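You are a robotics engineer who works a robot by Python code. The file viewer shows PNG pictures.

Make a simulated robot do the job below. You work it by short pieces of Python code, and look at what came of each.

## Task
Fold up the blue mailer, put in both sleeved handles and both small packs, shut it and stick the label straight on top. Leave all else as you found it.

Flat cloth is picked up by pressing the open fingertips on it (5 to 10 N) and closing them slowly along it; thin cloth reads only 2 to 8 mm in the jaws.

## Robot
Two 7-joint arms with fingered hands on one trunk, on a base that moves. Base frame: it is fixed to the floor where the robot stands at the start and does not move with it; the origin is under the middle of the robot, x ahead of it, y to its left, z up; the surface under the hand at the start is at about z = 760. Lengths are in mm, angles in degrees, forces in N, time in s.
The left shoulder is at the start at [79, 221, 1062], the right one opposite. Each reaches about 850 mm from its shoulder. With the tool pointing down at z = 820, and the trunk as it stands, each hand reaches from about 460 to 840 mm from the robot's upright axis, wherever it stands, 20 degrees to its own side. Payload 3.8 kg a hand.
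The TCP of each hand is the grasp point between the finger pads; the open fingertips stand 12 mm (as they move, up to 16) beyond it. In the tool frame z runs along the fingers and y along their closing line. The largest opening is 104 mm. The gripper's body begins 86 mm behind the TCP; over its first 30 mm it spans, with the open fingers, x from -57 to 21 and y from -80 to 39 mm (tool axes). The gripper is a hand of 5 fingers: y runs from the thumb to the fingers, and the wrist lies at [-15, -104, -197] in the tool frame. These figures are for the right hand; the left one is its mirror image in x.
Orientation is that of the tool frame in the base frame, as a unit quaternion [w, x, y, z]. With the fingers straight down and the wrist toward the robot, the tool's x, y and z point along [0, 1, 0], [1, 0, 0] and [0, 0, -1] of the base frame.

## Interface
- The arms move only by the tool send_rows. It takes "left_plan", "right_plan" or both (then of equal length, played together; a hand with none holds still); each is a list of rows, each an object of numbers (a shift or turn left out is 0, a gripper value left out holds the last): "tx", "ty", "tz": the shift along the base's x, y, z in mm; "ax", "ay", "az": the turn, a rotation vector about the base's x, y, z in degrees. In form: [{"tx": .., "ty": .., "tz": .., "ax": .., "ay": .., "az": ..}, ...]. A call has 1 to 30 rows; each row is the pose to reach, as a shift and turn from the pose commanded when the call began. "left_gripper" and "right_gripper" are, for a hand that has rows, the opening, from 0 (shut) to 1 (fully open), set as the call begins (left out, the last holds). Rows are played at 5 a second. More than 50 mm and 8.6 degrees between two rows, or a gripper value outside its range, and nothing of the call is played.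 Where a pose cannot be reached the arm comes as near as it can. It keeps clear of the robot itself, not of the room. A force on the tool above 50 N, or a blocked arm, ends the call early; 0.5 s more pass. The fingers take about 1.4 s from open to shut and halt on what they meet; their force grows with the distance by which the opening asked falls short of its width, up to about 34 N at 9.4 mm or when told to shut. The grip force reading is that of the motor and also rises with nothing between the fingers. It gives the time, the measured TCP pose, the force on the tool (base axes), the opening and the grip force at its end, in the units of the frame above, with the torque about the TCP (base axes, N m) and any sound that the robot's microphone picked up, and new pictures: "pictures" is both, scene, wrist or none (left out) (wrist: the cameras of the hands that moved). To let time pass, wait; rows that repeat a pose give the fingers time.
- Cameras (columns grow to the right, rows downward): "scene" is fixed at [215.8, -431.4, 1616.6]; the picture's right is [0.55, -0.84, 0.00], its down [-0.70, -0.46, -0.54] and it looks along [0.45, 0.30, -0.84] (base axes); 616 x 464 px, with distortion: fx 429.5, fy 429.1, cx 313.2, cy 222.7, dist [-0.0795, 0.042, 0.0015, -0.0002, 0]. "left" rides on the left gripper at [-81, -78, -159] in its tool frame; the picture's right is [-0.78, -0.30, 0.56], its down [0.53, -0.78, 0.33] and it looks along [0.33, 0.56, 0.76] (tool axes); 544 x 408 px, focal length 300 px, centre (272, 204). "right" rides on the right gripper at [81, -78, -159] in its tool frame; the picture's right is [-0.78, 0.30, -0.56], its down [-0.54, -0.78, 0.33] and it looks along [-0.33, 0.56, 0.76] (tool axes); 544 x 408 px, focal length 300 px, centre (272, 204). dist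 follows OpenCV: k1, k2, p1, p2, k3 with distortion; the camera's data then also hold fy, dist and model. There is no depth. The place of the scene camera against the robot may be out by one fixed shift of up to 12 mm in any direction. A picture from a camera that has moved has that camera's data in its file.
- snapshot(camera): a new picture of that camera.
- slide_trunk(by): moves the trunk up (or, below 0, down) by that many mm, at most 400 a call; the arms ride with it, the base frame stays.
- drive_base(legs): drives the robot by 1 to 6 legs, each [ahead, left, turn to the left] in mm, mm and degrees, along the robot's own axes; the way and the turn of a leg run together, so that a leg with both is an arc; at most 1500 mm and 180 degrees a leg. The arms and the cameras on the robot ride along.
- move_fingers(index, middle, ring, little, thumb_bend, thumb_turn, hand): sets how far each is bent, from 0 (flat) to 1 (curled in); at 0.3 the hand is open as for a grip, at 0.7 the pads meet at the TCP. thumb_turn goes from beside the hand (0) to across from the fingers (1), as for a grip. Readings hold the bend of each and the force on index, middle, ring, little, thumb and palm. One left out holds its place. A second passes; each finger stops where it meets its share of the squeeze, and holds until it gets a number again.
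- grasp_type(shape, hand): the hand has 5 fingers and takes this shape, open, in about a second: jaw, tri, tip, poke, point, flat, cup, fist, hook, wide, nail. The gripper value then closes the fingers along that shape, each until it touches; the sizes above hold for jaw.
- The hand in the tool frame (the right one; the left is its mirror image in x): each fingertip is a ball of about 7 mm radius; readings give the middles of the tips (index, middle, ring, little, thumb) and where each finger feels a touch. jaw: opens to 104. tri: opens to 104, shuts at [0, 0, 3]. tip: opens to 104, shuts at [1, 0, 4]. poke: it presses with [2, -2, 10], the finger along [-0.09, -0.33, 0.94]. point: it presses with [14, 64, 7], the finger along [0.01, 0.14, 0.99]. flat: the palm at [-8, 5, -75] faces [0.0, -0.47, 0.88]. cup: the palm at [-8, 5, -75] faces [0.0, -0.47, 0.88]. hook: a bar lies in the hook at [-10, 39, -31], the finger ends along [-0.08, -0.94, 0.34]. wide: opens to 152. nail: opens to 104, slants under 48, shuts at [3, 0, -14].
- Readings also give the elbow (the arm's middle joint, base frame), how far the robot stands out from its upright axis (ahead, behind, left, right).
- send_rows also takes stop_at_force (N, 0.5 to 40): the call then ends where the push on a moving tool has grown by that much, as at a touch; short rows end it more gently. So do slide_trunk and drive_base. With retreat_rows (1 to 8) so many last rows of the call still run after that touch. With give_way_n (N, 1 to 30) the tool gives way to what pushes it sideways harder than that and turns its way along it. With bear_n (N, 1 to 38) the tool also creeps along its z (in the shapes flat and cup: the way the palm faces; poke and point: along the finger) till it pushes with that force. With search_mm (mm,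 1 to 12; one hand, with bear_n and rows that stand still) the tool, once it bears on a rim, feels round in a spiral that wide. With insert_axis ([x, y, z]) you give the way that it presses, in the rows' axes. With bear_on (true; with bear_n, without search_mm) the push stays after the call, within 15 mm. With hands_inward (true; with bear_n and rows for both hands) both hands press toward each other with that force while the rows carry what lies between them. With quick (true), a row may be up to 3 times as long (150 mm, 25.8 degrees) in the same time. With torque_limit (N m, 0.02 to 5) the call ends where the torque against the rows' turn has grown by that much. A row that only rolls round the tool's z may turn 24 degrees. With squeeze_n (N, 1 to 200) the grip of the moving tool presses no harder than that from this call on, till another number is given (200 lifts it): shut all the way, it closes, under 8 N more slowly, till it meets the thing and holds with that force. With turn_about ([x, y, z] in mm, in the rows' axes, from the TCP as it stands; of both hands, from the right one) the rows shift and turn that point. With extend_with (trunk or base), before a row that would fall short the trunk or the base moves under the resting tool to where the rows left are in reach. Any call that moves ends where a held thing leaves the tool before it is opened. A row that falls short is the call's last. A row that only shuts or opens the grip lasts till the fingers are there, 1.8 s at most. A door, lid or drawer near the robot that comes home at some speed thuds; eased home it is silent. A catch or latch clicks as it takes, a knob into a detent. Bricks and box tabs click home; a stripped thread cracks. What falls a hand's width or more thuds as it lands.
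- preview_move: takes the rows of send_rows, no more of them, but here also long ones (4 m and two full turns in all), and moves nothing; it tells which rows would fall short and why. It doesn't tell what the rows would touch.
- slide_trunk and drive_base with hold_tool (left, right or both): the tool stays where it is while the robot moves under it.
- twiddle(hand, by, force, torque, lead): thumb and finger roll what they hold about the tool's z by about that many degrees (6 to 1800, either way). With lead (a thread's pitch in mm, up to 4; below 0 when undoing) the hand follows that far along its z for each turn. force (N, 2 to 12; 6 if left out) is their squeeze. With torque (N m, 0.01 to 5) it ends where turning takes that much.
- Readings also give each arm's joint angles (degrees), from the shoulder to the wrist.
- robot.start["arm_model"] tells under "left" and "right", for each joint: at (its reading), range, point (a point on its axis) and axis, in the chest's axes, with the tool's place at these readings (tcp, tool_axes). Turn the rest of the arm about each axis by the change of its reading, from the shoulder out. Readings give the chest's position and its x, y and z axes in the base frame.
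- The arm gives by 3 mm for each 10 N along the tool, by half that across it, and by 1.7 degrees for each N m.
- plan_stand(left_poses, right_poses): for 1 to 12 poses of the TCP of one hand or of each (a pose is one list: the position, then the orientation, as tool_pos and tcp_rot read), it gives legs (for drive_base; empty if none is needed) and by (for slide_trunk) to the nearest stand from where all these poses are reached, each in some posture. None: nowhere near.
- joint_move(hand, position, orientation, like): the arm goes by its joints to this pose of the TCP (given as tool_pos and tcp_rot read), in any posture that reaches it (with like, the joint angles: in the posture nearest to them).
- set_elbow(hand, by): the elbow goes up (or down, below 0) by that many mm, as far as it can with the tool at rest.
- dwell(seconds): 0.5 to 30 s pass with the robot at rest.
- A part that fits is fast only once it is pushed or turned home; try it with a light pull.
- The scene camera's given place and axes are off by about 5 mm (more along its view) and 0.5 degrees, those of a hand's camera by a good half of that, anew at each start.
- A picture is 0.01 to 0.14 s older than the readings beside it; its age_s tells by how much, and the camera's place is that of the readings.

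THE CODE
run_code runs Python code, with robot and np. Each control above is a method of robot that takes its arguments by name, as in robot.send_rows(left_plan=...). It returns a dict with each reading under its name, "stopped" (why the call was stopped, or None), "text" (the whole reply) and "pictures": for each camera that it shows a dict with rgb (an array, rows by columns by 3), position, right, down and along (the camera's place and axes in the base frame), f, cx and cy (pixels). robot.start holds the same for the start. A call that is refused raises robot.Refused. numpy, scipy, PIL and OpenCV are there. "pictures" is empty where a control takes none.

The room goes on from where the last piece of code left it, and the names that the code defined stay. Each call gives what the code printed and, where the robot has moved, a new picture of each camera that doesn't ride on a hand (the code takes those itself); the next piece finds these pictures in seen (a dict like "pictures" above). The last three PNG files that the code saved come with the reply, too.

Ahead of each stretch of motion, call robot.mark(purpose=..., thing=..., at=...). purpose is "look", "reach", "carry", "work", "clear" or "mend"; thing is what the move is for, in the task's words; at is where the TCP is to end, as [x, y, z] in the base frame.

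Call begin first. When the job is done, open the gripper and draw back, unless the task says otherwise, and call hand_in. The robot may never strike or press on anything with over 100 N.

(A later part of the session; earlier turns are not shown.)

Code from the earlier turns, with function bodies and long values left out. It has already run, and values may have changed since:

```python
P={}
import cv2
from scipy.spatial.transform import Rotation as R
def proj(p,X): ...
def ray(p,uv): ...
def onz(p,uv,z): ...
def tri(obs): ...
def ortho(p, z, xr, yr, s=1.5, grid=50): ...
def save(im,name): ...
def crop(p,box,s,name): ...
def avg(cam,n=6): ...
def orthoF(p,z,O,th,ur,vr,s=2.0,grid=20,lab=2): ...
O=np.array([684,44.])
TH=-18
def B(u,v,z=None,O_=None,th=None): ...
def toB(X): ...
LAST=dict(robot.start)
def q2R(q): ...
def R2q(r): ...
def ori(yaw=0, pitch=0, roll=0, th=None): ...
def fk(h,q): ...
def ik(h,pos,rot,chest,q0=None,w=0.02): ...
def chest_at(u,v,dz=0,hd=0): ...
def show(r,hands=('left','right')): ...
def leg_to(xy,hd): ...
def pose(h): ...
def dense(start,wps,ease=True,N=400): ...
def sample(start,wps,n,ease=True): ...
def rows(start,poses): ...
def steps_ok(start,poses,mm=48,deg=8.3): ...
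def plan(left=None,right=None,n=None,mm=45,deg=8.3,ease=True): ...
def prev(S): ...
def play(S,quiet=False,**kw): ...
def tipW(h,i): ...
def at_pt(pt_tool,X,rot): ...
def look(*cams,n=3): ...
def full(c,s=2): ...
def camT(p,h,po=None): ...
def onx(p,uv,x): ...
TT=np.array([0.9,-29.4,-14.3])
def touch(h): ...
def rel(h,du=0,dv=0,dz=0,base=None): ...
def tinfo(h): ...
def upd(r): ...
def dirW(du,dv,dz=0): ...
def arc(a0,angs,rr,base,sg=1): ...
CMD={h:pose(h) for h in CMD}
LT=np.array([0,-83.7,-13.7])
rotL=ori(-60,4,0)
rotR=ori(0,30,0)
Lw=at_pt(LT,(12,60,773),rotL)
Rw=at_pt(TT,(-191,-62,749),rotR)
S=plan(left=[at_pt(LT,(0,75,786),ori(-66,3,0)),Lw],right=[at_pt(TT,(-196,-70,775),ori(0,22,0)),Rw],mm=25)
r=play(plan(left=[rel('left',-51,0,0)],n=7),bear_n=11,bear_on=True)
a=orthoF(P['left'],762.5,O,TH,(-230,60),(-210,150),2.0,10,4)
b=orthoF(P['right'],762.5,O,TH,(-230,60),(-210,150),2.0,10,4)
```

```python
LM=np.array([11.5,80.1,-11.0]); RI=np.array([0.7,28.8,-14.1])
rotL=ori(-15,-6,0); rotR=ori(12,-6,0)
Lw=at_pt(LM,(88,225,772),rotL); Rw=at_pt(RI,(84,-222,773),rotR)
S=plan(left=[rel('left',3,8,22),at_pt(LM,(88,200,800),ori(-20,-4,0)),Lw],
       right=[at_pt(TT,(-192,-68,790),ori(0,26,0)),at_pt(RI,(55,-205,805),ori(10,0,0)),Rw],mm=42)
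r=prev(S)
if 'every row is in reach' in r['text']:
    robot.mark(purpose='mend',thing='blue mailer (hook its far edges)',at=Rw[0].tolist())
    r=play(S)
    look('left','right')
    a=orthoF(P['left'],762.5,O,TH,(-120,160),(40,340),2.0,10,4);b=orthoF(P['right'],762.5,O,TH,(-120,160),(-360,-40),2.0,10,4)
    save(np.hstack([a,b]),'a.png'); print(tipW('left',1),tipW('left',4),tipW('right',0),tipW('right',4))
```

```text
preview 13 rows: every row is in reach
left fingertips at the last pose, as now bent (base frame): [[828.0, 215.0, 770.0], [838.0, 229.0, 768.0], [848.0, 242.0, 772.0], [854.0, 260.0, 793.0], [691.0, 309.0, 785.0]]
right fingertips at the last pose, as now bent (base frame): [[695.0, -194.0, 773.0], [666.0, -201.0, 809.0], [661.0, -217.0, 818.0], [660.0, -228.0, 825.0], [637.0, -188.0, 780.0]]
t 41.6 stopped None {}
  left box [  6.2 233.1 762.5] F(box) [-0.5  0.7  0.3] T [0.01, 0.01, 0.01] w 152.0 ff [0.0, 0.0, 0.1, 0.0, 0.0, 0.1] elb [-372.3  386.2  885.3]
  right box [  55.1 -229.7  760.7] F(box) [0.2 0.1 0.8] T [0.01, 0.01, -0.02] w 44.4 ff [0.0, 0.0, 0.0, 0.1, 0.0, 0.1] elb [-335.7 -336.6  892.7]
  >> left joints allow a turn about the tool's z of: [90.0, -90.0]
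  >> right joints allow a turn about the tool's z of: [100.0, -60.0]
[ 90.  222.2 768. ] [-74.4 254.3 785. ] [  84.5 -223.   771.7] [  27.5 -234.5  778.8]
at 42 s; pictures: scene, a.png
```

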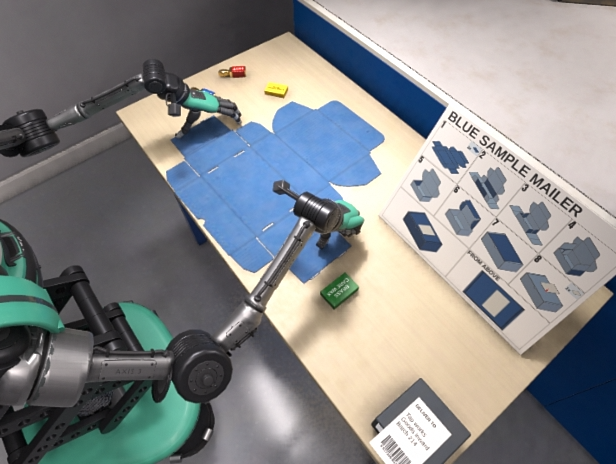

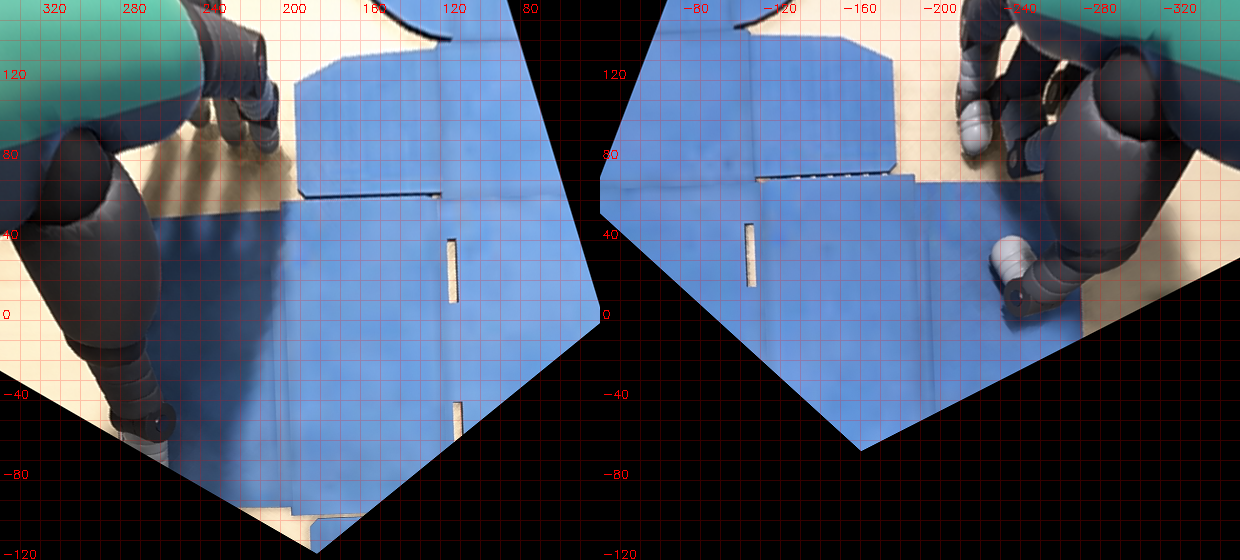

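```python
S=plan(left=[rel('left',-44,0,-0.5)],right=[rel('right',-44,0,-1.5)],n=7)
S={'left':[rel('left',0,0,-0.5)]*2+S['left'],'right':[rel('right',0,0,-1.5)]*2+S['right']}
robot.mark(purpose='work',thing='blue mailer (draw it over the table edge)',at=S['right'][-1][0].tolist())
r=play(S,bear_n=2.5); tinfo('left'); tinfo('right')
look('left','right')
a=orthoF(P['left'],762,O,TH,(-160,120),(40,340),2.0,10,4);b=orthoF(P['right'],762,O,TH,(-160,120),(-360,-40),2.0,10,4)
save(np.hstack([a,b]),'a.png')
```

```text
t 43.9 stopped None {}
  left box [-39.  234.2 760.3] F(box) [ 1.4 -0.8  3.1] T [-0.11, -0.22, 0.01] w 151.8 ff [1.6, 1.9, 0.0, 0.1, 0.0, 0.1] elb [-404.7  412.1  880.4]
  right box [  10.7 -230.6  756.3] F(box) [0.7 0.  2.8] T [-0.01, -0.1, 0.0] w 44.8 ff [3.8, 0.1, 0.1, 0.0, 0.0, 0.0] elb [-368.8 -359.3  868.8]
  >> left joints allow a turn about the tool's z of: [120.0, -170.0]
  >> right joints allow a turn about the tool's z of: [120.0, -80.0]
    left index tip [ 41.4 206.9 769.1] tool [ -6.   83.8 -15.1] touch (array([ 41.6, 207.1, 763.1]), 'rel', array([ 0.2,  0.2, -5.9]))
    left middle tip [ 44.8 223.3 766.6] tool [ 10.7  83.1 -12.6] touch (array([ 43.3, 222.6, 761.9]), 'rel', array([-1.5, -0.6, -4.7]))
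    left thumb tip [-119.8  255.4  781.9] tool [  0.  -84.9 -15.3] touch None
    right index tip [  40.9 -223.   767.8] tool [  1.   29.8 -14.6] touch (array([  36. , -221.2,  760.4]), 'rel', array([-4.9,  1.8, -7.4]))
    right thumb tip [ -16.9 -235.6  774.2] tool [  0.9 -29.7 -15. ] touch None
at 44 s; pictures: scene, a.png
```

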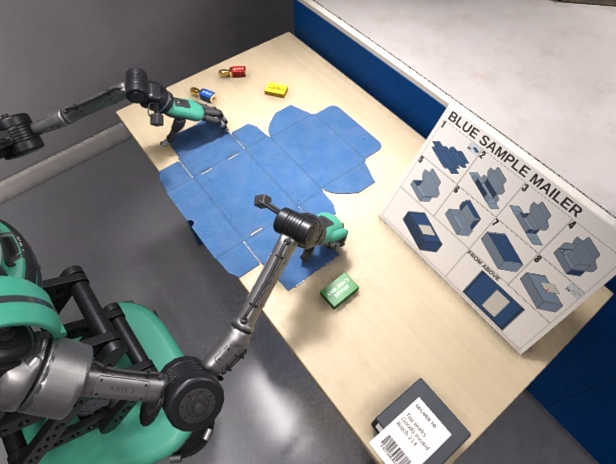

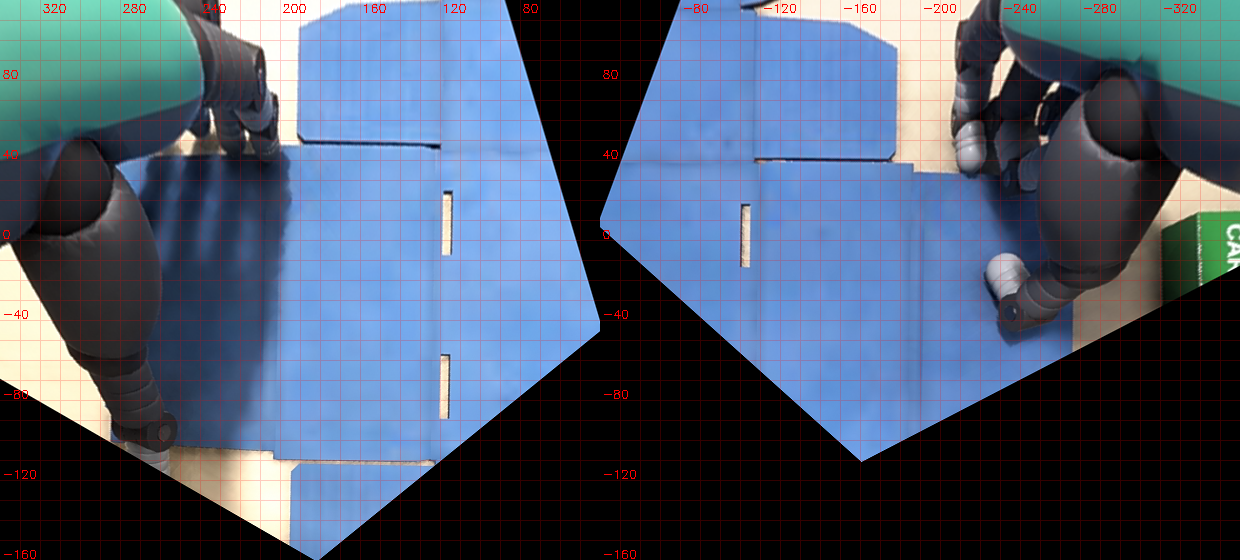

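```python
robot.mark(purpose='work',thing='blue mailer (draw it over the table edge)',at=(pose('right')[0]+dirW(-80,0)).tolist())
r=upd(robot.drive_base(legs=[[-80,0,0]])); show(r); print(toB(r['robot x, y, heading'][:2]),r['robot x, y, heading'][2]); tinfo('left');tinfo('right')
CMD={h:pose(h) for h in CMD}
look('left','right','scene')
a=orthoF(P['left'],762,O,TH,(-280,40),(40,340),2.0,10,4);b=orthoF(P['right'],762,O,TH,(-280,40),(-360,-40),2.0,10,4)
save(np.hstack([a,b]),'a.png'); save(orthoF(P['scene'],770,O,TH,(-320,300),(-360,340),1.5,20,2),'b.png')
```

```text
t 45.3 stopped None {}
  left box [-120.1  234.3  760.8] F(box) [-0.7 -0.1  3. ] T [-0.1, -0.24, -0.01] w 152.0 ff [0.0, 2.7, 0.0, 0.1, 0.1, 0.0] elb [-485.3  409.8  879.5]
  right box [ -71.1 -229.8  756.5] F(box) [-0.3 -0.2  2.6] T [0.0, -0.04, 0.02] w 44.4 ff [2.6, 0.0, 0.1, 0.1, 0.1, 0.0] elb [-450.9 -358.4  869.7]
[-702.5    4.9] -17.8
    left index tip [-39.7 206.8 769.6] tool [ -6.   83.8 -15.1] touch None
    left middle tip [-36.3 223.2 767.1] tool [ 10.7  83.1 -12.6] touch (array([-33.1, 221. , 759.7]), 'rel', array([ 3.2, -2.2, -7.4]))
    left thumb tip [-200.8  255.6  782.4] tool [  0.  -84.9 -15.3] touch None
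    right index tip [ -41.9 -222.5  767. ] tool [  1.   28.8 -13.5] touch (array([ -46. , -220. ,  760.3]), 'rel', array([-4.1,  2.5, -6.7]))
    right thumb tip [ -98.6 -234.8  774.4] tool [  0.9 -29.7 -15. ] touch None
at 45 s; pictures: scene, a.png, b.png
```

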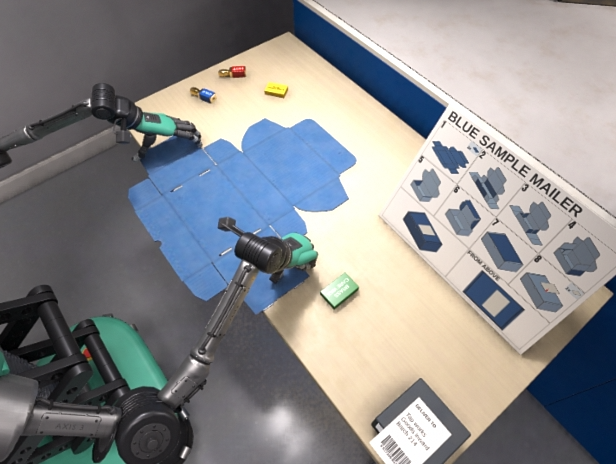

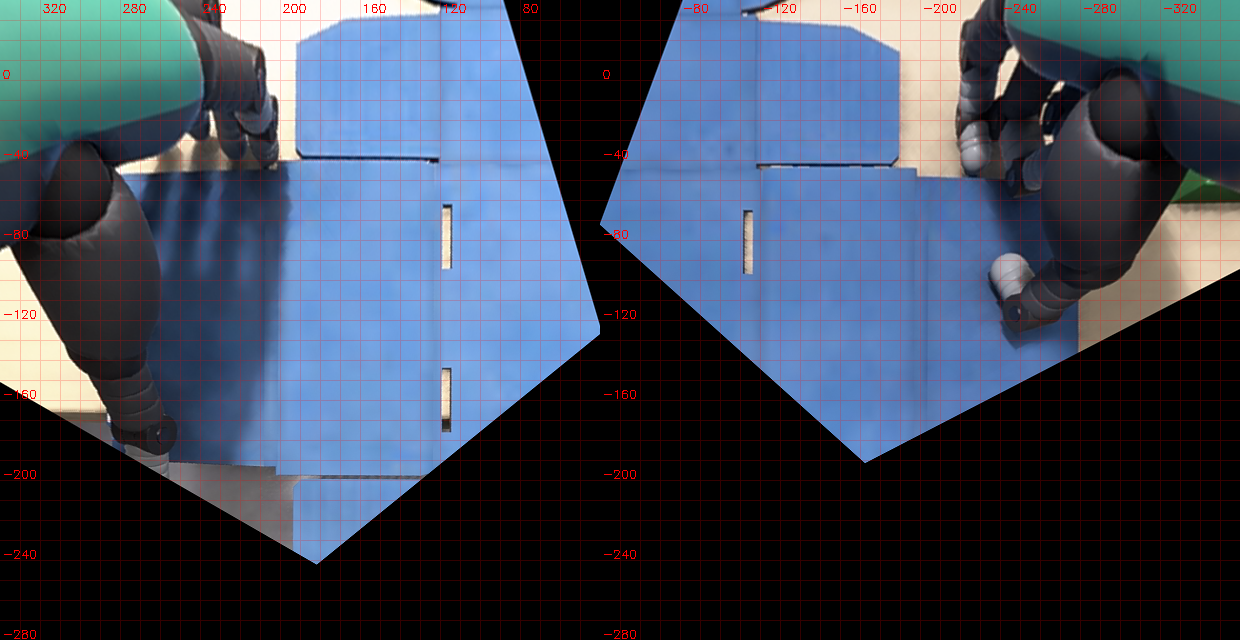

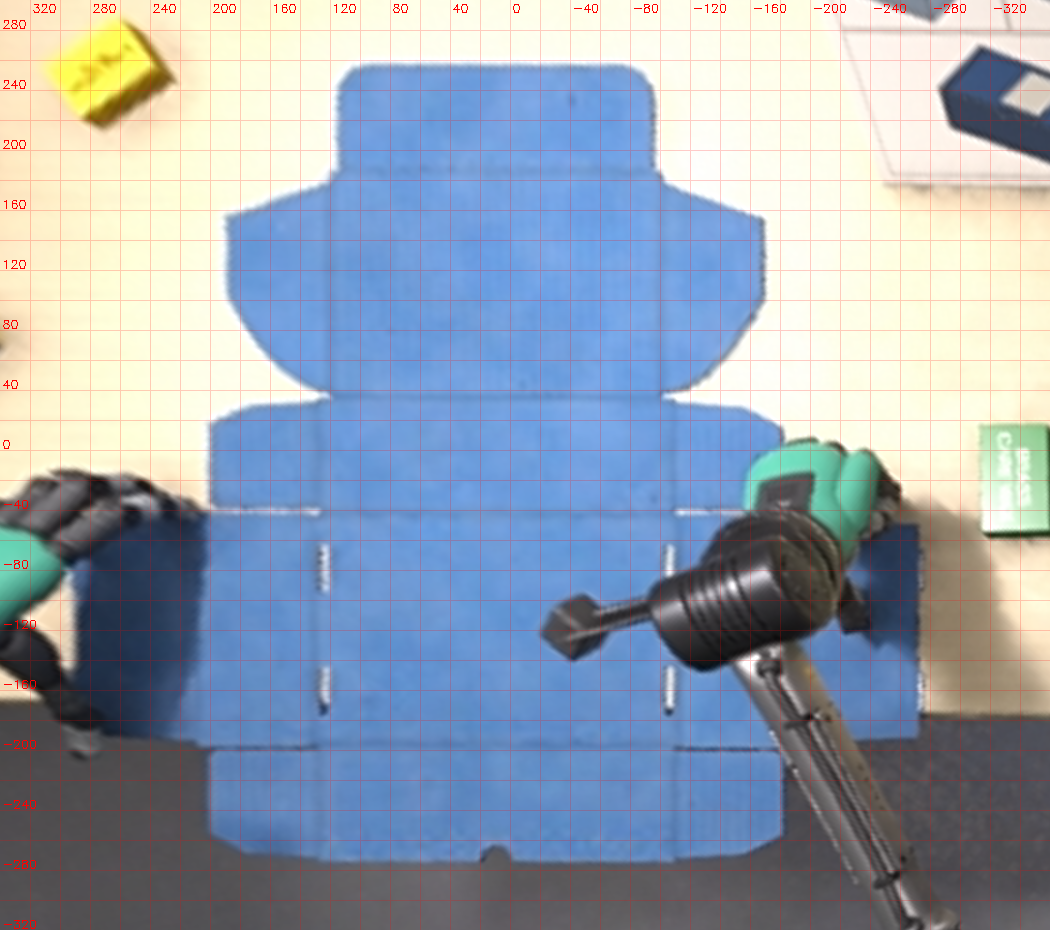

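```python
O0,TH0=O.copy(),TH
O=B(-120.5,9.5); TH=-18.5
rotL=ori(-60,4,0); rotR=ori(0,30,0)
Lw=at_pt(LT,(10,62,772),rotL); Rw=at_pt(TT,(-144,-60,749),rotR)
S=plan(left=[rel('left',6,-3,22),at_pt(LT,(0,85,795),ori(-54,2,0)),Lw],
       right=[rel('right',4,0,25),at_pt(TT,(-165,-100,790),ori(3,22,0)),at_pt(TT,(-180,-68,752),ori(0,30,0)),Rw],mm=42)
r=prev(S)
for p,q in S['right']: print(toB(p+q.apply(TT)),toB(p+q.apply(RI)))
```

```text
preview 14 rows: every row is in reach
left fingertips at the last pose, as now bent (base frame): [[629.0, -19.0, 784.0], [646.0, -15.0, 782.0], [662.0, -13.0, 786.0], [679.0, -2.0, 806.0], [602.0, 146.0, 772.0]]
right fingertips at the last pose, as now bent (base frame): [[465.0, 63.0, 777.0], [420.0, 67.0, 790.0], [408.0, 54.0, 795.0], [400.0, 45.0, 800.0], [416.0, 79.0, 749.0]]
[  27.5 -244.1  792.7] [  84.  -231.6  786.5]
[  27.1 -243.5  798.8] [  83.8 -231.4  793.8]
[  18.7 -238.6  798.8] [  75.8 -227.4  796.6]
[   1.3 -228.   798.5] [  58.6 -217.9  799.4]
[ -24.9 -211.6  797.8] [  32.5 -202.6  802.1]
[ -57.4 -190.2  796.7] [  -0.3 -182.4  804.6]
[ -92.3 -165.7  795.2] [ -35.7 -159.2  806.9]
[-124.9 -140.5  793.5] [ -69.  -135.5  808.8]
[-150.6 -117.4  791.7] [ -95.6 -113.6  810.4]
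[-166.2  -98.1  789.4] [-112.4  -95.6  811.5]
[-176.4  -79.3  767.6] [-124.3  -78.4  793.5]
[-179.8  -67.4  751.7] [-129.3  -67.6  780.6]
[-165.7  -62.1  749.6] [-115.2  -62.3  778.5]
[-144.  -60.  749.] [-93.5 -60.2 777.9]
at 45 s; pictures: scene
```

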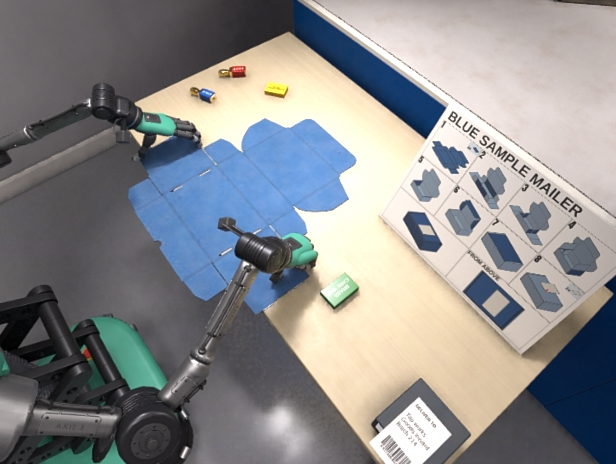

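```python
robot.mark(purpose='reach',thing='blue mailer (front wall)',at=Rw[0].tolist())
r=play(S,quiet=True); print(r['stopped'])
robot.mark(purpose='work',thing='blue mailer (hold its floor down)',at=rel('left',0,0,-5)[0].tolist())
r=play({'left':[rel('left',0,0,-3)]*3},bear_n=14,bear_on=True,quiet=True)
ZC=761.3
def front_pt(a,rr=66,off=8,v=-60):
    a=np.radians(a); return (-77-rr*np.cos(a)-off*np.sin(a),v,ZC+rr*np.sin(a)-off*np.cos(a))
S={'right':[at_pt(TT,front_pt(a),rotR) for a in (2,10,20,31,40,40,40)]}
robot.mark(purpose='work',thing='blue mailer (fold the front wall up)',at=S['right'][-1][0].tolist())
r=play(S); tinfo('right'); tinfo('left'); print(r['right_mean force'])
look('right','left'); full('right')
```

```text
None
t 51.6 stopped None {}
  left box [ 53.3 -13.  755.9] F(box) [ 1.5 -0.6 14.3] T [1.2, 0.3, 0.01] w 151.9 ff [0.1, 0.0, 0.0, 0.0, 14.4, 0.0] elb [-265.8  252.5  894.7]
  right box [-101.4  -61.2  798.3] F(box) [-2.2 -1.2 -5.1] T [-0.06, -0.14, 0.01] w 44.9 ff [0.1, 0.1, 0.0, 0.1, 5.0, 0.1] elb [-469.4 -324.4  786.7]
  >> right joints allow a turn about the tool's z of: [50.0, -310.0]
    right index tip [-82.5 -60.4 825.3] tool [  0.9  30.  -13.7] touch None
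    right thumb tip [-134.7  -60.3  796.2] tool [  0.9 -29.7 -15. ] touch (array([-131.8,  -60.2,  800.1]), 'rel', array([2.8, 0.1, 3.9]))
    left index tip [ 89.4 -88.3 773.9] tool [ -6.   83.8 -15.1] touch None
    left thumb tip [ 11.1  60.6 768.3] tool [  0.2 -84.4 -15.3] touch (array([ 10.6,  61. , 764. ]), 'rel', array([-0.5,  0.3, -4.2]))
[-1.69, -0.51, -4.66]
at 52 s; pictures: scene, right.png
```

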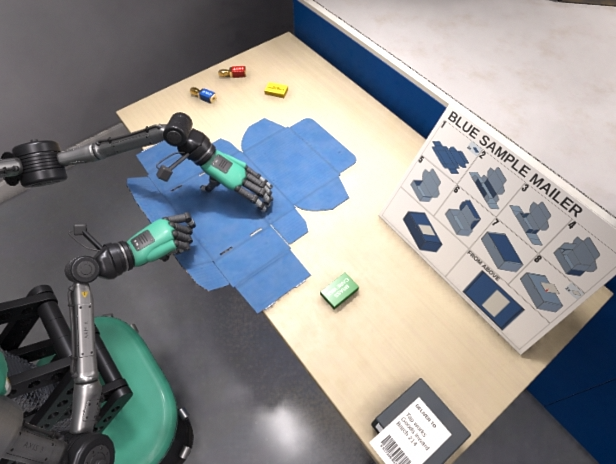

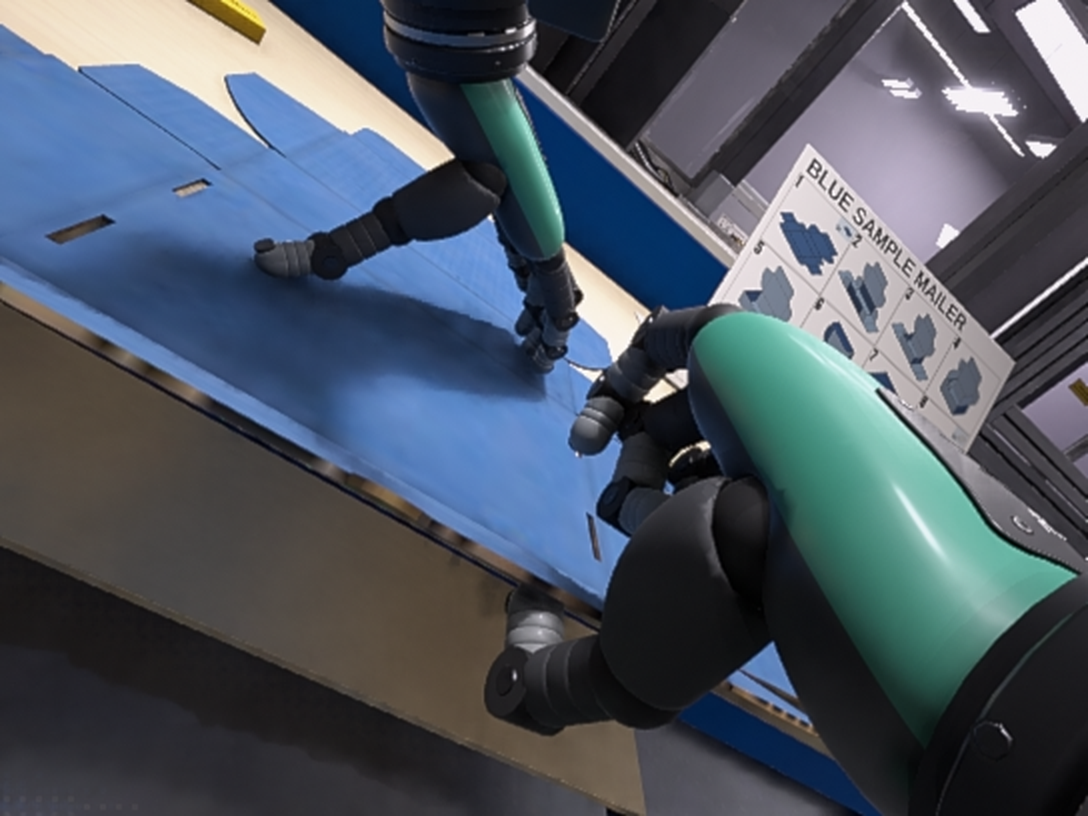

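```python
CMD['left']=pose('left')
r=play({'left':[CMD['left']]*2},bear_n=24,bear_on=True,quiet=True)
S={'right':[at_pt(TT,front_pt(a,off=7,v=-56),rotR) for a in (48,60,72,83,90,90,90)]}
robot.mark(purpose='work',thing='blue mailer (fold the front wall up)',at=S['right'][-1][0].tolist())
r=play(S); tinfo('right'); tinfo('left'); print(dirW(1,0)@r['right_mean force'],r['right_mean force'][2])
look('right','left'); full('right'); full('left')
```

```text
t 54.3 stopped None {}
  left box [ 54.2 -12.  754.2] F(box) [ 1.1  0.4 23.4] T [1.44, 0.25, 0.03] w 151.8 ff [0.2, 2.7, 0.1, 0.1, 20.4, 0.0] elb [-269.6  255.3  891.9]
  right box [-53.5 -58.8 830.2] F(box) [-3.8 -0.5 -2.1] T [0.0, 0.01, 0.02] w 44.9 ff [0.0, 0.0, 0.0, 0.0, 3.7, 0.0] elb [-420.4 -296.9  787.1]
  >> right joints allow a turn about the tool's z of: [60.0, -270.0]
    right index tip [-34.6 -58.  857.2] tool [  0.9  30.  -13.7] touch None
    right thumb tip [-87.5 -56.4 827.9] tool [  2.3 -30.5 -15.2] touch (array([-78.7, -60.8, 823.5]), 'rel', array([ 8.8, -4.4, -4.4]))
    left index tip [ 90.6 -87.1 772. ] tool [ -6.   83.8 -15.1] touch None
    left middle tip [104.2 -78.3 769.9] tool [ 10.2  82.9 -12.9] touch (array([104.8, -82.9, 763.3]), 'rel', array([ 0.6, -4.7, -6.6]))
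    left thumb tip [ 11.1  61.8 768.2] tool [ -0.1 -84.9 -16.8] touch (array([ 11. ,  61.4, 763.1]), 'rel', array([-0.2, -0.4, -5.1]))
-3.8417878977878304 -1.62
at 54 s; pictures: scene, right.png, left.png
```

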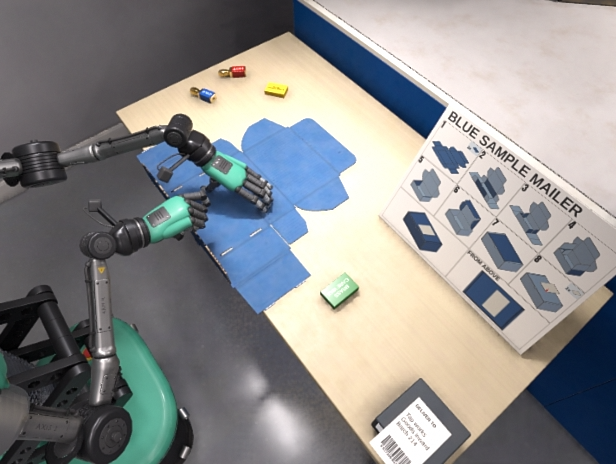

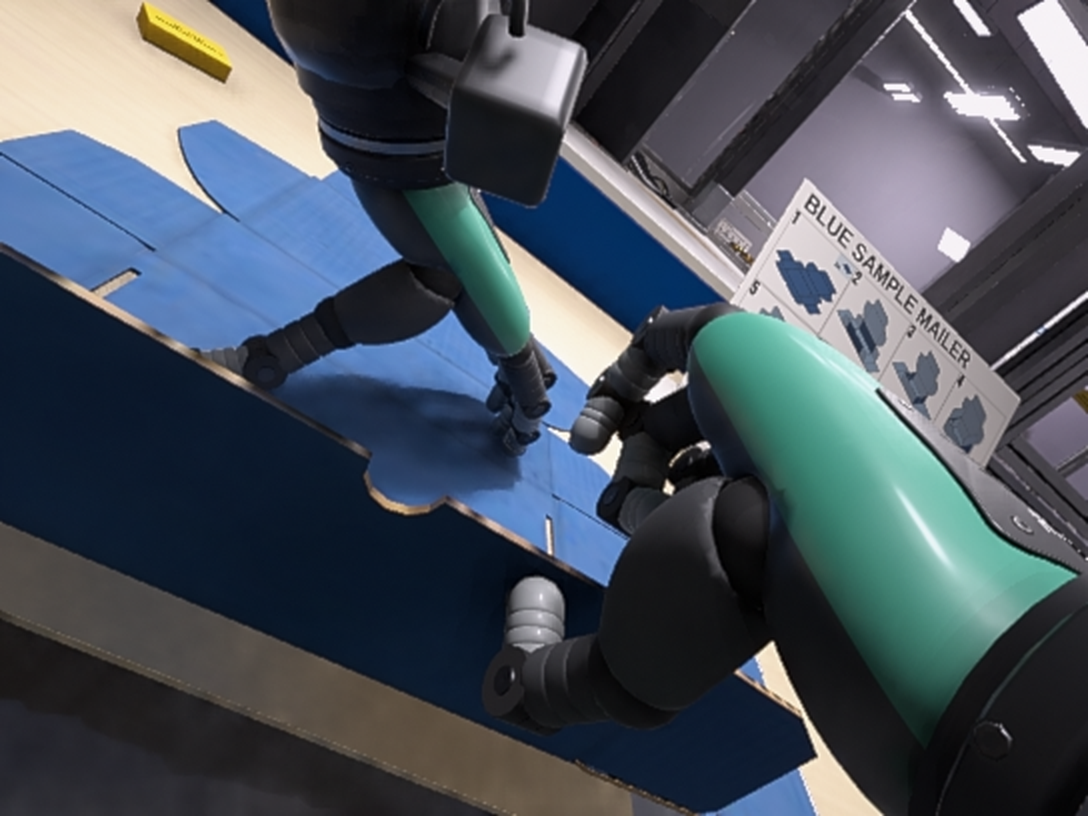

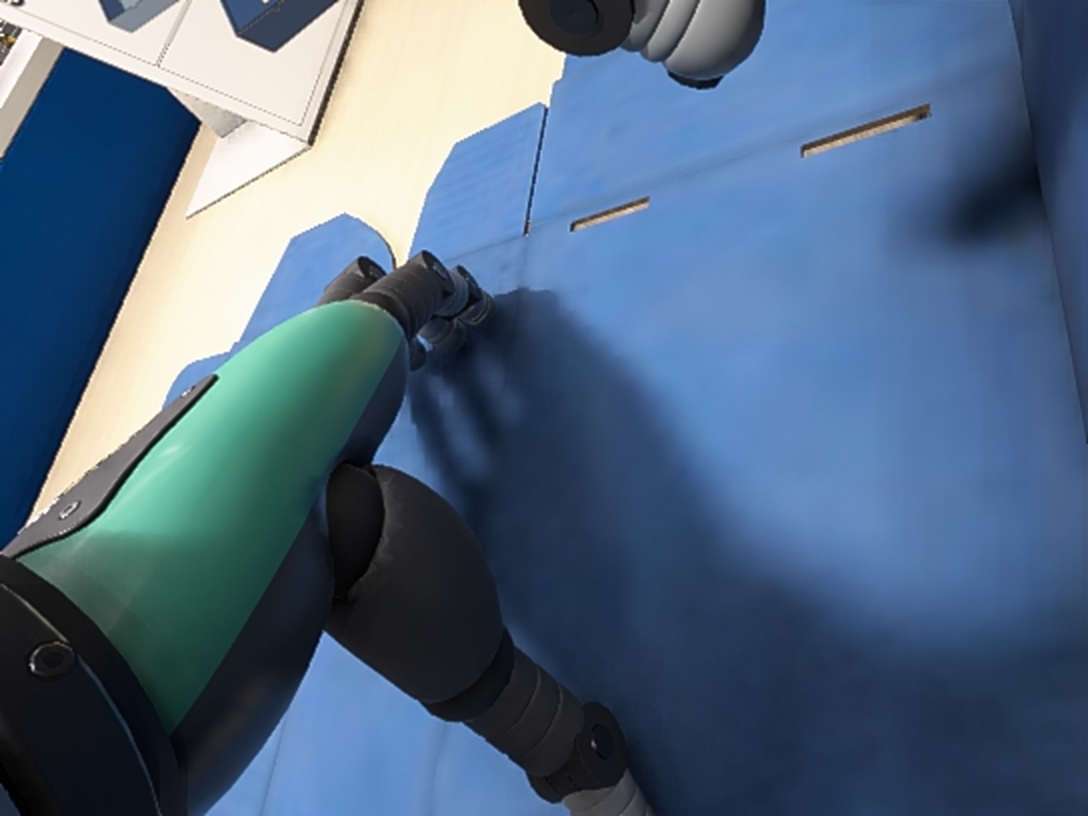

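```python
def Hm(axis_pt,axis_dir,ang):
    Rm=R.from_rotvec(np.array(axis_dir,float)*np.radians(ang)).as_matrix(); T=np.eye(4);T[:3,:3]=Rm;T[:3,3]=np.array(axis_pt)-Rm@np.array(axis_pt,float);return T
ANG=dict(front=0,back=0,lid=0,tuck=0,feL=0,feR=0,beL=0,beR=0,soL=0,soR=0,stL=0,stR=0,siL=0,siR=0,lfL=0,lfR=0)
def model(A=None,T0=None,**kw):
    A=dict(A or ANG);A.update(kw); Pn={}; I=np.eye(4)
    def add(n,T,poly): Pn[n]=(T,np.array([[a,b,0,1.] for a,b in poly]))
    add('base',I,[(-77,-120),(77,-120),(77,120),(-77,120)])
    Tf=Hm((-77,0,0),(0,1,0),A['front']); add('front',Tf,[(-77,-118),(-154.5,-118),(-154.5,-11),(-147,-8),(-143.5,0),(-147,8),(-154.5,11),(-154.5,118),(-77,118)])
    Tb=Hm((77,0,0),(0,-1,0),A['back']); add('back',Tb,[(77,-118),(154.5,-118),(154.5,118),(77,118)])
    Tl=Tb@Hm((154.5,0,0),(0,-1,0),A['lid']); add('lid',Tl,[(154.5,-111),(304,-111),(304,111),(154.5,111)])
    Tt=Tl@Hm((304,0,0),(0,-1,0),A['tuck']); add('tuck',Tt,[(304,-105),(355,-105),(369,-99),(375,-86),(375,86),(369,99),(355,105),(304,105)])
    for sn,s in(('L',1),('R',-1)):
        add('fe'+sn,Tf@Hm((0,118*s,0),(s,0,0),A['fe'+sn]),[(-80,118*s),(-80,187*s),(-83,190*s),(-137,190*s),(-149,165*s),(-152,118*s)])
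        add('be'+sn,Tb@Hm((0,118*s,0),(s,0,0),A['be'+sn]),[(80,118*s),(80,187*s),(83,190*s),(136,190*s),(148,165*s),(151,118*s)])
        T1=Hm((0,120*s,0),(s,0,0),A['so'+sn]); add('so'+sn,T1,[(-78,120*s),(-78,198.5*s),(78,198.5*s),(78,120*s)])
        T2=T1@Hm((0,198.5*s,0),(s,0,0),A['st'+sn]); add('st'+sn,T2,[(-74,198.5*s),(-74,204*s),(74,204*s),(74,198.5*s)])
        T3=T2@Hm((0,204*s,0),(s,0,0),A['si'+sn]); add('si'+sn,T3,[(-74,204*s),(-71,280*s),(-54,280*s),(-53,283*s),(-27,283*s),(-26,280*s),(26,280*s),(27,283*s),(53,283*s),(54,280*s),(71,280*s),(74,204*s)])
        add('lf'+sn,Tl@Hm((0,111*s,0),(s,0,0),A['lf'+sn]),[(156,111*s),(159,128*s),(170,144*s),(190,161*s),(219,178*s),(273,178*s),(296,111*s)])
        for k,sg in(('a',1),('b',-1)): add('slot'+sn+k,I,[(25*sg,111*s),(56.5*sg,111*s),(56.5*sg,116.5*s),(25*sg,116.5*s)])
    out={}
    for n,(T,p) in Pn.items():
        q=(T@p.T).T
        if T0 is not None: q=(T0@q.T).T
        out[n]=q[:,:3]+[0,0,ZC]
    return out
def BW(Q): return np.array([B(*q) for q in Q])
def overlay(c,M,s=2,names=None,box=None,p=None,gamma=1.0):
    p=p or P[c]; im=cv2.resize((255*(p['rgb']/255.)**gamma).astype(np.uint8),None,fx=s,fy=s,interpolation=cv2.INTER_CUBIC)
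    for n,Q in M.items():
        if names and not n.startswith(tuple(names)): continue
        W=BW(Q); W=np.vstack([W,W[:1]])
        for a,b in zip(W[:-1],W[1:]):
            L=a+(b-a)*np.linspace(0,1,12)[:,None]; ok=((L-p['position'])@p['along'])>15
            uv=(proj(p,L)+0.5)*s
            for i in range(11):
                if ok[i] and ok[i+1] and np.abs(uv[i:i+2]).max()<5000: cv2.line(im,tuple(np.round(uv[i]*4).astype(int)),tuple(np.round(uv[i+1]*4).astype(int)),(255,60,0),1,cv2.LINE_AA,2)
    if box: im=im[int(box[1]*s):int(box[3]*s),int(box[0]*s):int(box[2]*s)]
    return im
def hinge_angle(p,uv,c,e1,e2,rr):
    # angle of a pixel that lies at radius rr from a crease through c (box frame), in the plane e1,e2
    o=toB(p['position'])-np.array(c); d=R.from_euler('z',-TH,degrees=True).apply(ray(p,uv))
    o2=np.array([o@e1,o@e2]);d2=np.array([d@e1,d@e2]); ts=np.roots([d2@d2,2*o2@d2,o2@o2-rr*rr])
    return [(round(float(np.degrees(np.arctan2(*(o2+t*d2)[::-1]))),1),o+t*d+c) for t in np.sort(ts.real)]
S={'right':[at_pt(TT,front_pt(a,off=7,v=-56),rotR) for a in (98,108,116,121,121,121)]}
robot.mark(purpose='work',thing='blue mailer (set the front crease)',at=S['right'][-1][0].tolist())
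r=play(S); tinfo('right'); print(dirW(1,0)@r['right_mean force'],r['right_mean force'][2])
look('right'); Pa=P['right']
S={'right':[at_pt(TT,front_pt(a,off=7,v=-56),rotR) for a in (112,98,85,76)]}
r=play(S); tinfo('right')
look('right')
save(np.hstack([overlay('right',model(front=118),p=Pa,names=['front','fe','slot']),overlay('right',model(front=90),names=['front','fe','slot'])]),'a.png')
```

```text
t 55.6 stopped None {}
  left box [ 54.  -12.1 754.1] F(box) [ 0.5  0.4 22.7] T [1.47, 0.28, 0.02] w 151.9 ff [0.0, 2.5, 0.0, 0.0, 20.4, 0.0] elb [-269.6  255.3  891.9]
  right box [-19.3 -56.3 826.9] F(box) [-2.8 -0.3  1. ] T [0.02, 0.0, 0.0] w 45.1 ff [0.1, 0.1, 0.0, 0.0, 3.9, 0.0] elb [-402.5 -290.2  792. ]
  >> right joints allow a turn about the tool's z of: [60.0, -260.0]
    right index tip [ -0.3 -55.5 853.9] tool [  0.9  30.  -13.7] touch None
    right thumb tip [-52.7 -55.2 824.5] tool [  1.1 -30.1 -14.8] touch (array([-44.8, -58.5, 820.1]), 'rel', array([ 7.9, -3.3, -4.4]))
-3.241135045303783 0.38
t 57.6 stopped None {}
  left box [ 54.2 -12.  754.2] F(box) [ 1.3 -0.8 23.1] T [1.47, 0.27, 0.03] w 151.9 ff [0.1, 2.9, 0.0, 0.1, 20.3, 0.0] elb [-269.6  255.3  891.9]
  right box [-68.  -56.6 823.9] F(box) [-1.8  0.6 -0.2] T [-0.02, 0.03, 0.02] w 45.7 ff [0.1, 0.0, 0.0, 0.0, 1.3, 0.0] elb [-431.9 -301.1  787.4]
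  >> right joints allow a turn about the tool's z of: [60.0, -280.0]
    right index tip [-49.  -55.7 850.8] tool [  0.9  30.  -13.7] touch None
    right thumb tip [-101.5  -55.4  821.5] tool [  1.1 -30.1 -14.8] touch (array([-93.8, -56.9, 820.2]), 'rel', array([ 7.7, -1.5, -1.3]))
at 58 s; pictures: scene
```

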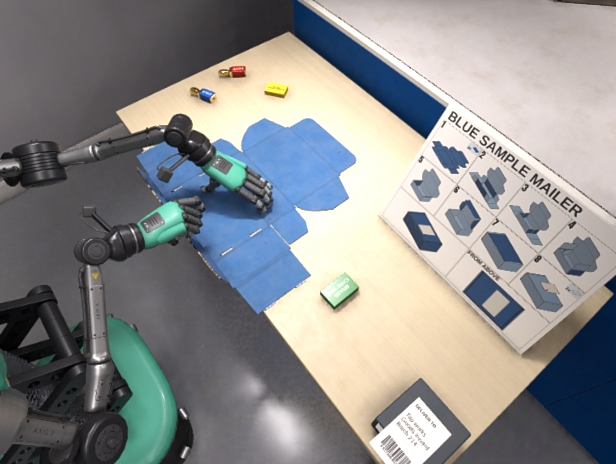

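View /workdir/runs/start0/a.png

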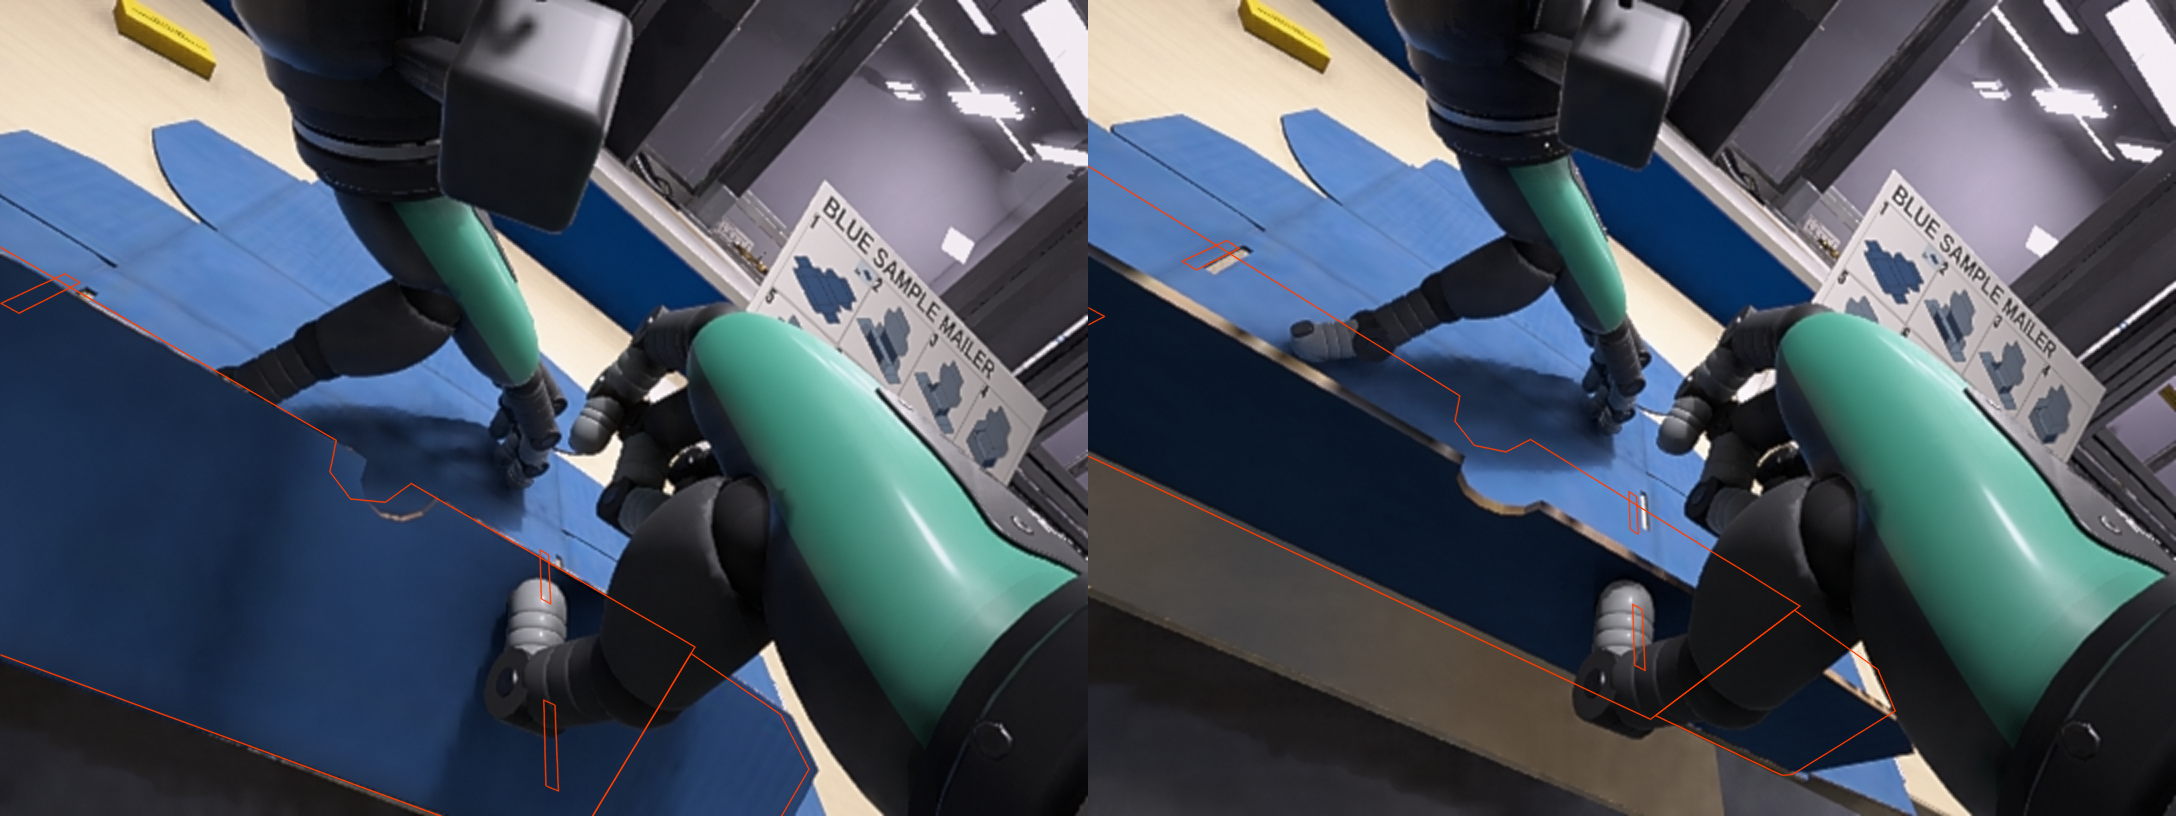

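```python
def Fb(h):
    F=np.array(LAST.get(h+'_mean force',LAST[h+'_force'])); return R.from_euler('z',-TH,degrees=True).apply(F)
_upd2=upd
def upd(r):
    for h in('left','right'):
        if h+'_tool_pos' in r: LAST.pop(h+'_mean force',None)
    return _upd2(r)
S={'right':[at_pt(TT,front_pt(a,rr=67,off=8,v=v),rotR) for a,v in ((84,-60),(98,-72),(113,-86),(128,-96),(142,-100),(154,-100),(162,-100),(166,-100),(166,-100),(166,-100))]}
robot.mark(purpose='work',thing='blue mailer (set the front crease)',at=S['right'][-1][0].tolist())
r=play(S); tinfo('right'); print(Fb('right'))
look('right'); Pa=P['right']
S={'right':[at_pt(TT,front_pt(a,rr=67,off=8,v=-100),rotR) for a in (160,146,130,115,105,105,105)]}
r=play(S); tinfo('right'); print(Fb('right'))
look('right')
save(overlay('right',model(front=164),p=Pa,names=['front','fe','slot']),'a.png');save(overlay('right',model(front=105),names=['front','fe','slot']),'b.png')
```

```text
t 60.1 stopped None {}
  left box [ 52.7 -13.9 754.8] F(box) [ 7.3 -1.6 24.2] T [1.75, 0.31, -0.3] w 151.7 ff [0.0, 1.5, 0.0, 0.0, 22.3, 0.1] elb [-264.6  252.3  893.9]
  right box [ 13.5 -98.3 805.1] F(box) [-14.    1.8  29.4] T [0.14, 0.7, -0.09] w 44.7 ff [0.0, 0.0, 0.0, 0.0, 31.6, 0.0] elb [-402.6 -319.2  801.7]
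  >> right joints allow a turn about the tool's z of: [70.0, -250.0]
    right index tip [ 32.5 -97.5 832.1] tool [  0.9  30.  -13.7] touch None
    right thumb tip [-17.2 -98.3 804.2] tool [ -0.1 -27.  -14.8] touch (array([  -8.5, -100.9,  801.9]), 'rel', array([ 8.8, -2.6, -2.3]))
[-14.6   3.1  27.2]
t 61.7 stopped None {}
  left box [ 54.5 -13.5 753.6] F(box) [ 4.7 -1.3 23.3] T [1.58, 0.35, -0.48] w 151.9 ff [0.0, 2.1, 0.1, 0.0, 21.0, 0.0] elb [-264.9  251.9  893. ]
  right box [ -34.5 -102.2  828.6] F(box) [-1.  -0.7 -0.1] T [-0.02, 0.02, 0.0] w 44.7 ff [0.0, 0.1, 0.0, 0.0, 1.2, 0.0] elb [-425.1 -329.5  796.4]
  >> right joints allow a turn about the tool's z of: [70.0, -270.0]
    right index tip [ -15.4 -101.3  855.5] tool [  0.9  30.  -13.7] touch None
    right thumb tip [ -68.3 -101.   826.6] tool [  1.2 -30.3 -15.2] touch (array([ -59.1, -104.5,  822.8]), 'rel', array([ 9.2, -3.5, -3.8]))
[-1.4  0.1 -0.4]
at 62 s; pictures: scene, a.png, b.png
```

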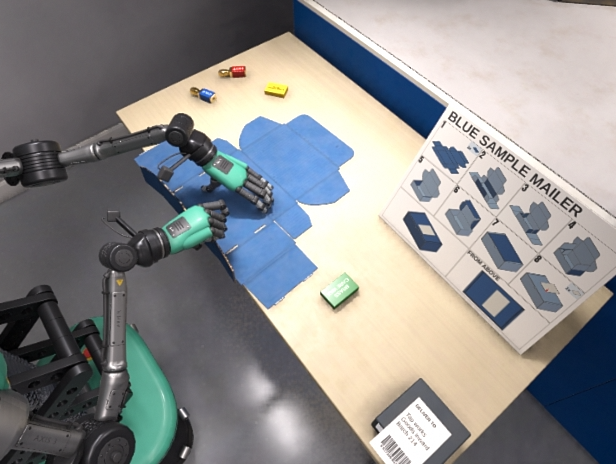

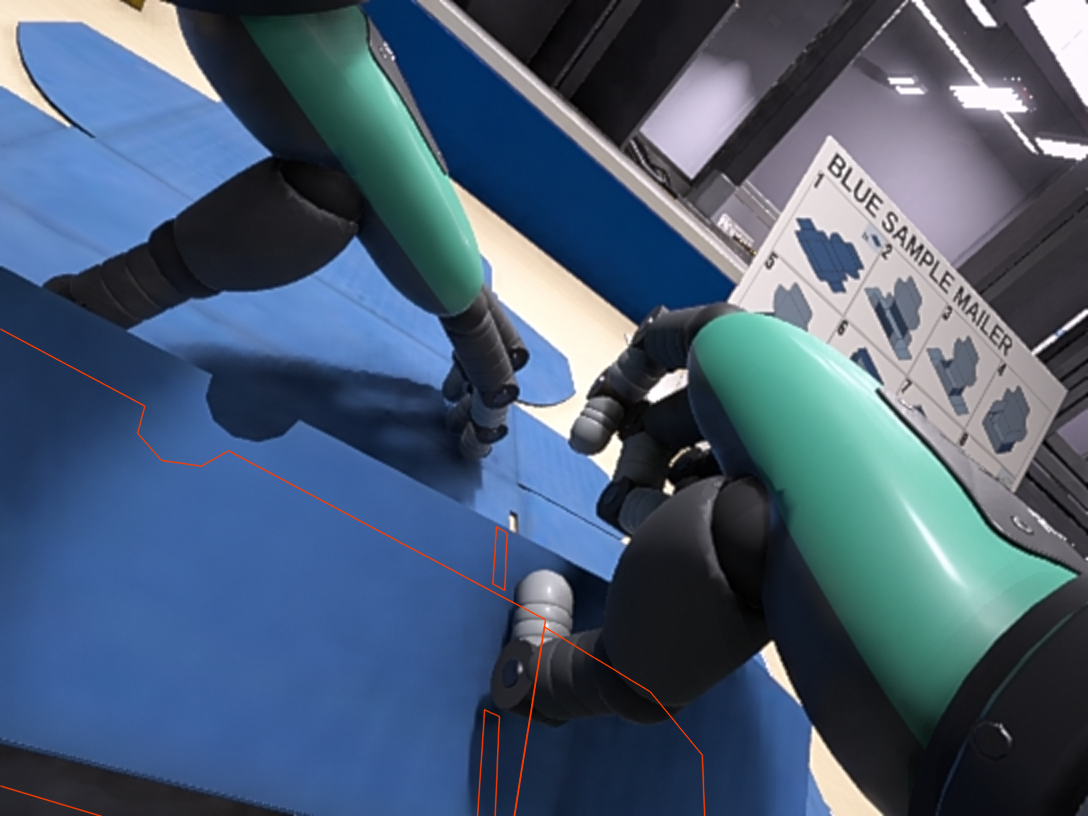

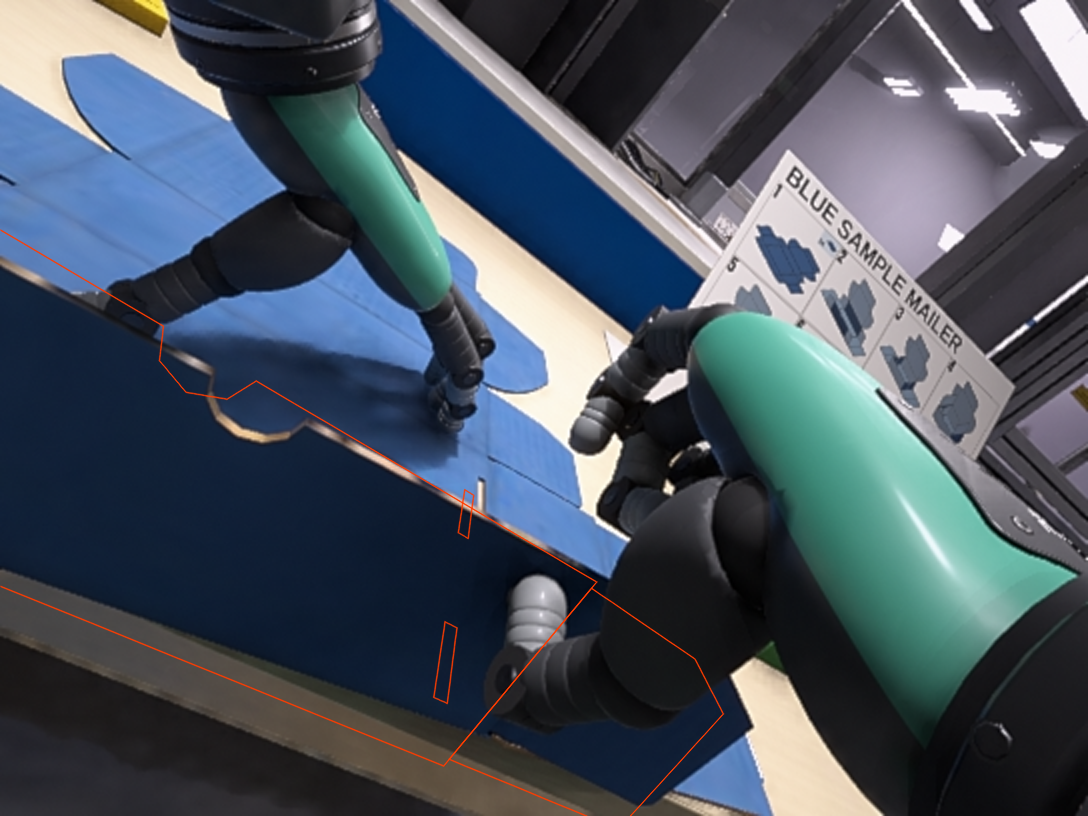

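```python
S={'right':[at_pt(TT,front_pt(a,rr=67,off=8,v=-100),rotR) for a in (97,88,88,88)]}
r=play(S,quiet=True); tinfo('right'); print(Fb('right'))
if LAST['right_touch'] and LAST['right_touch'][4] is not None:
    S={'right':[at_pt(TT,front_pt(a,rr=67,off=8,v=-100),rotR) for a in (80,72,72,72)]}
    r=play(S,quiet=True); tinfo('right'); print(Fb('right'))
look('left','right','scene')
a=orthoF(P['left'],762,O,TH,(-100,220),(-290,130),2.0,10,4)
save(a,'a.png'); save(orthoF(P['scene'],770,O,TH,(-200,400),(-340,340),1.5,20,2),'b.png'); full('right')
```

```text
right index tip [ -34.7 -101.2  855.1] tool [  0.9  30.  -13.7] touch None
    right thumb tip [ -87.2 -102.2  826.2] tool [ -0.1 -29.9 -15. ] touch None
[ 0.  -0.1  0.2]
at 63 s; pictures: scene, a.png, b.png, right.png
```

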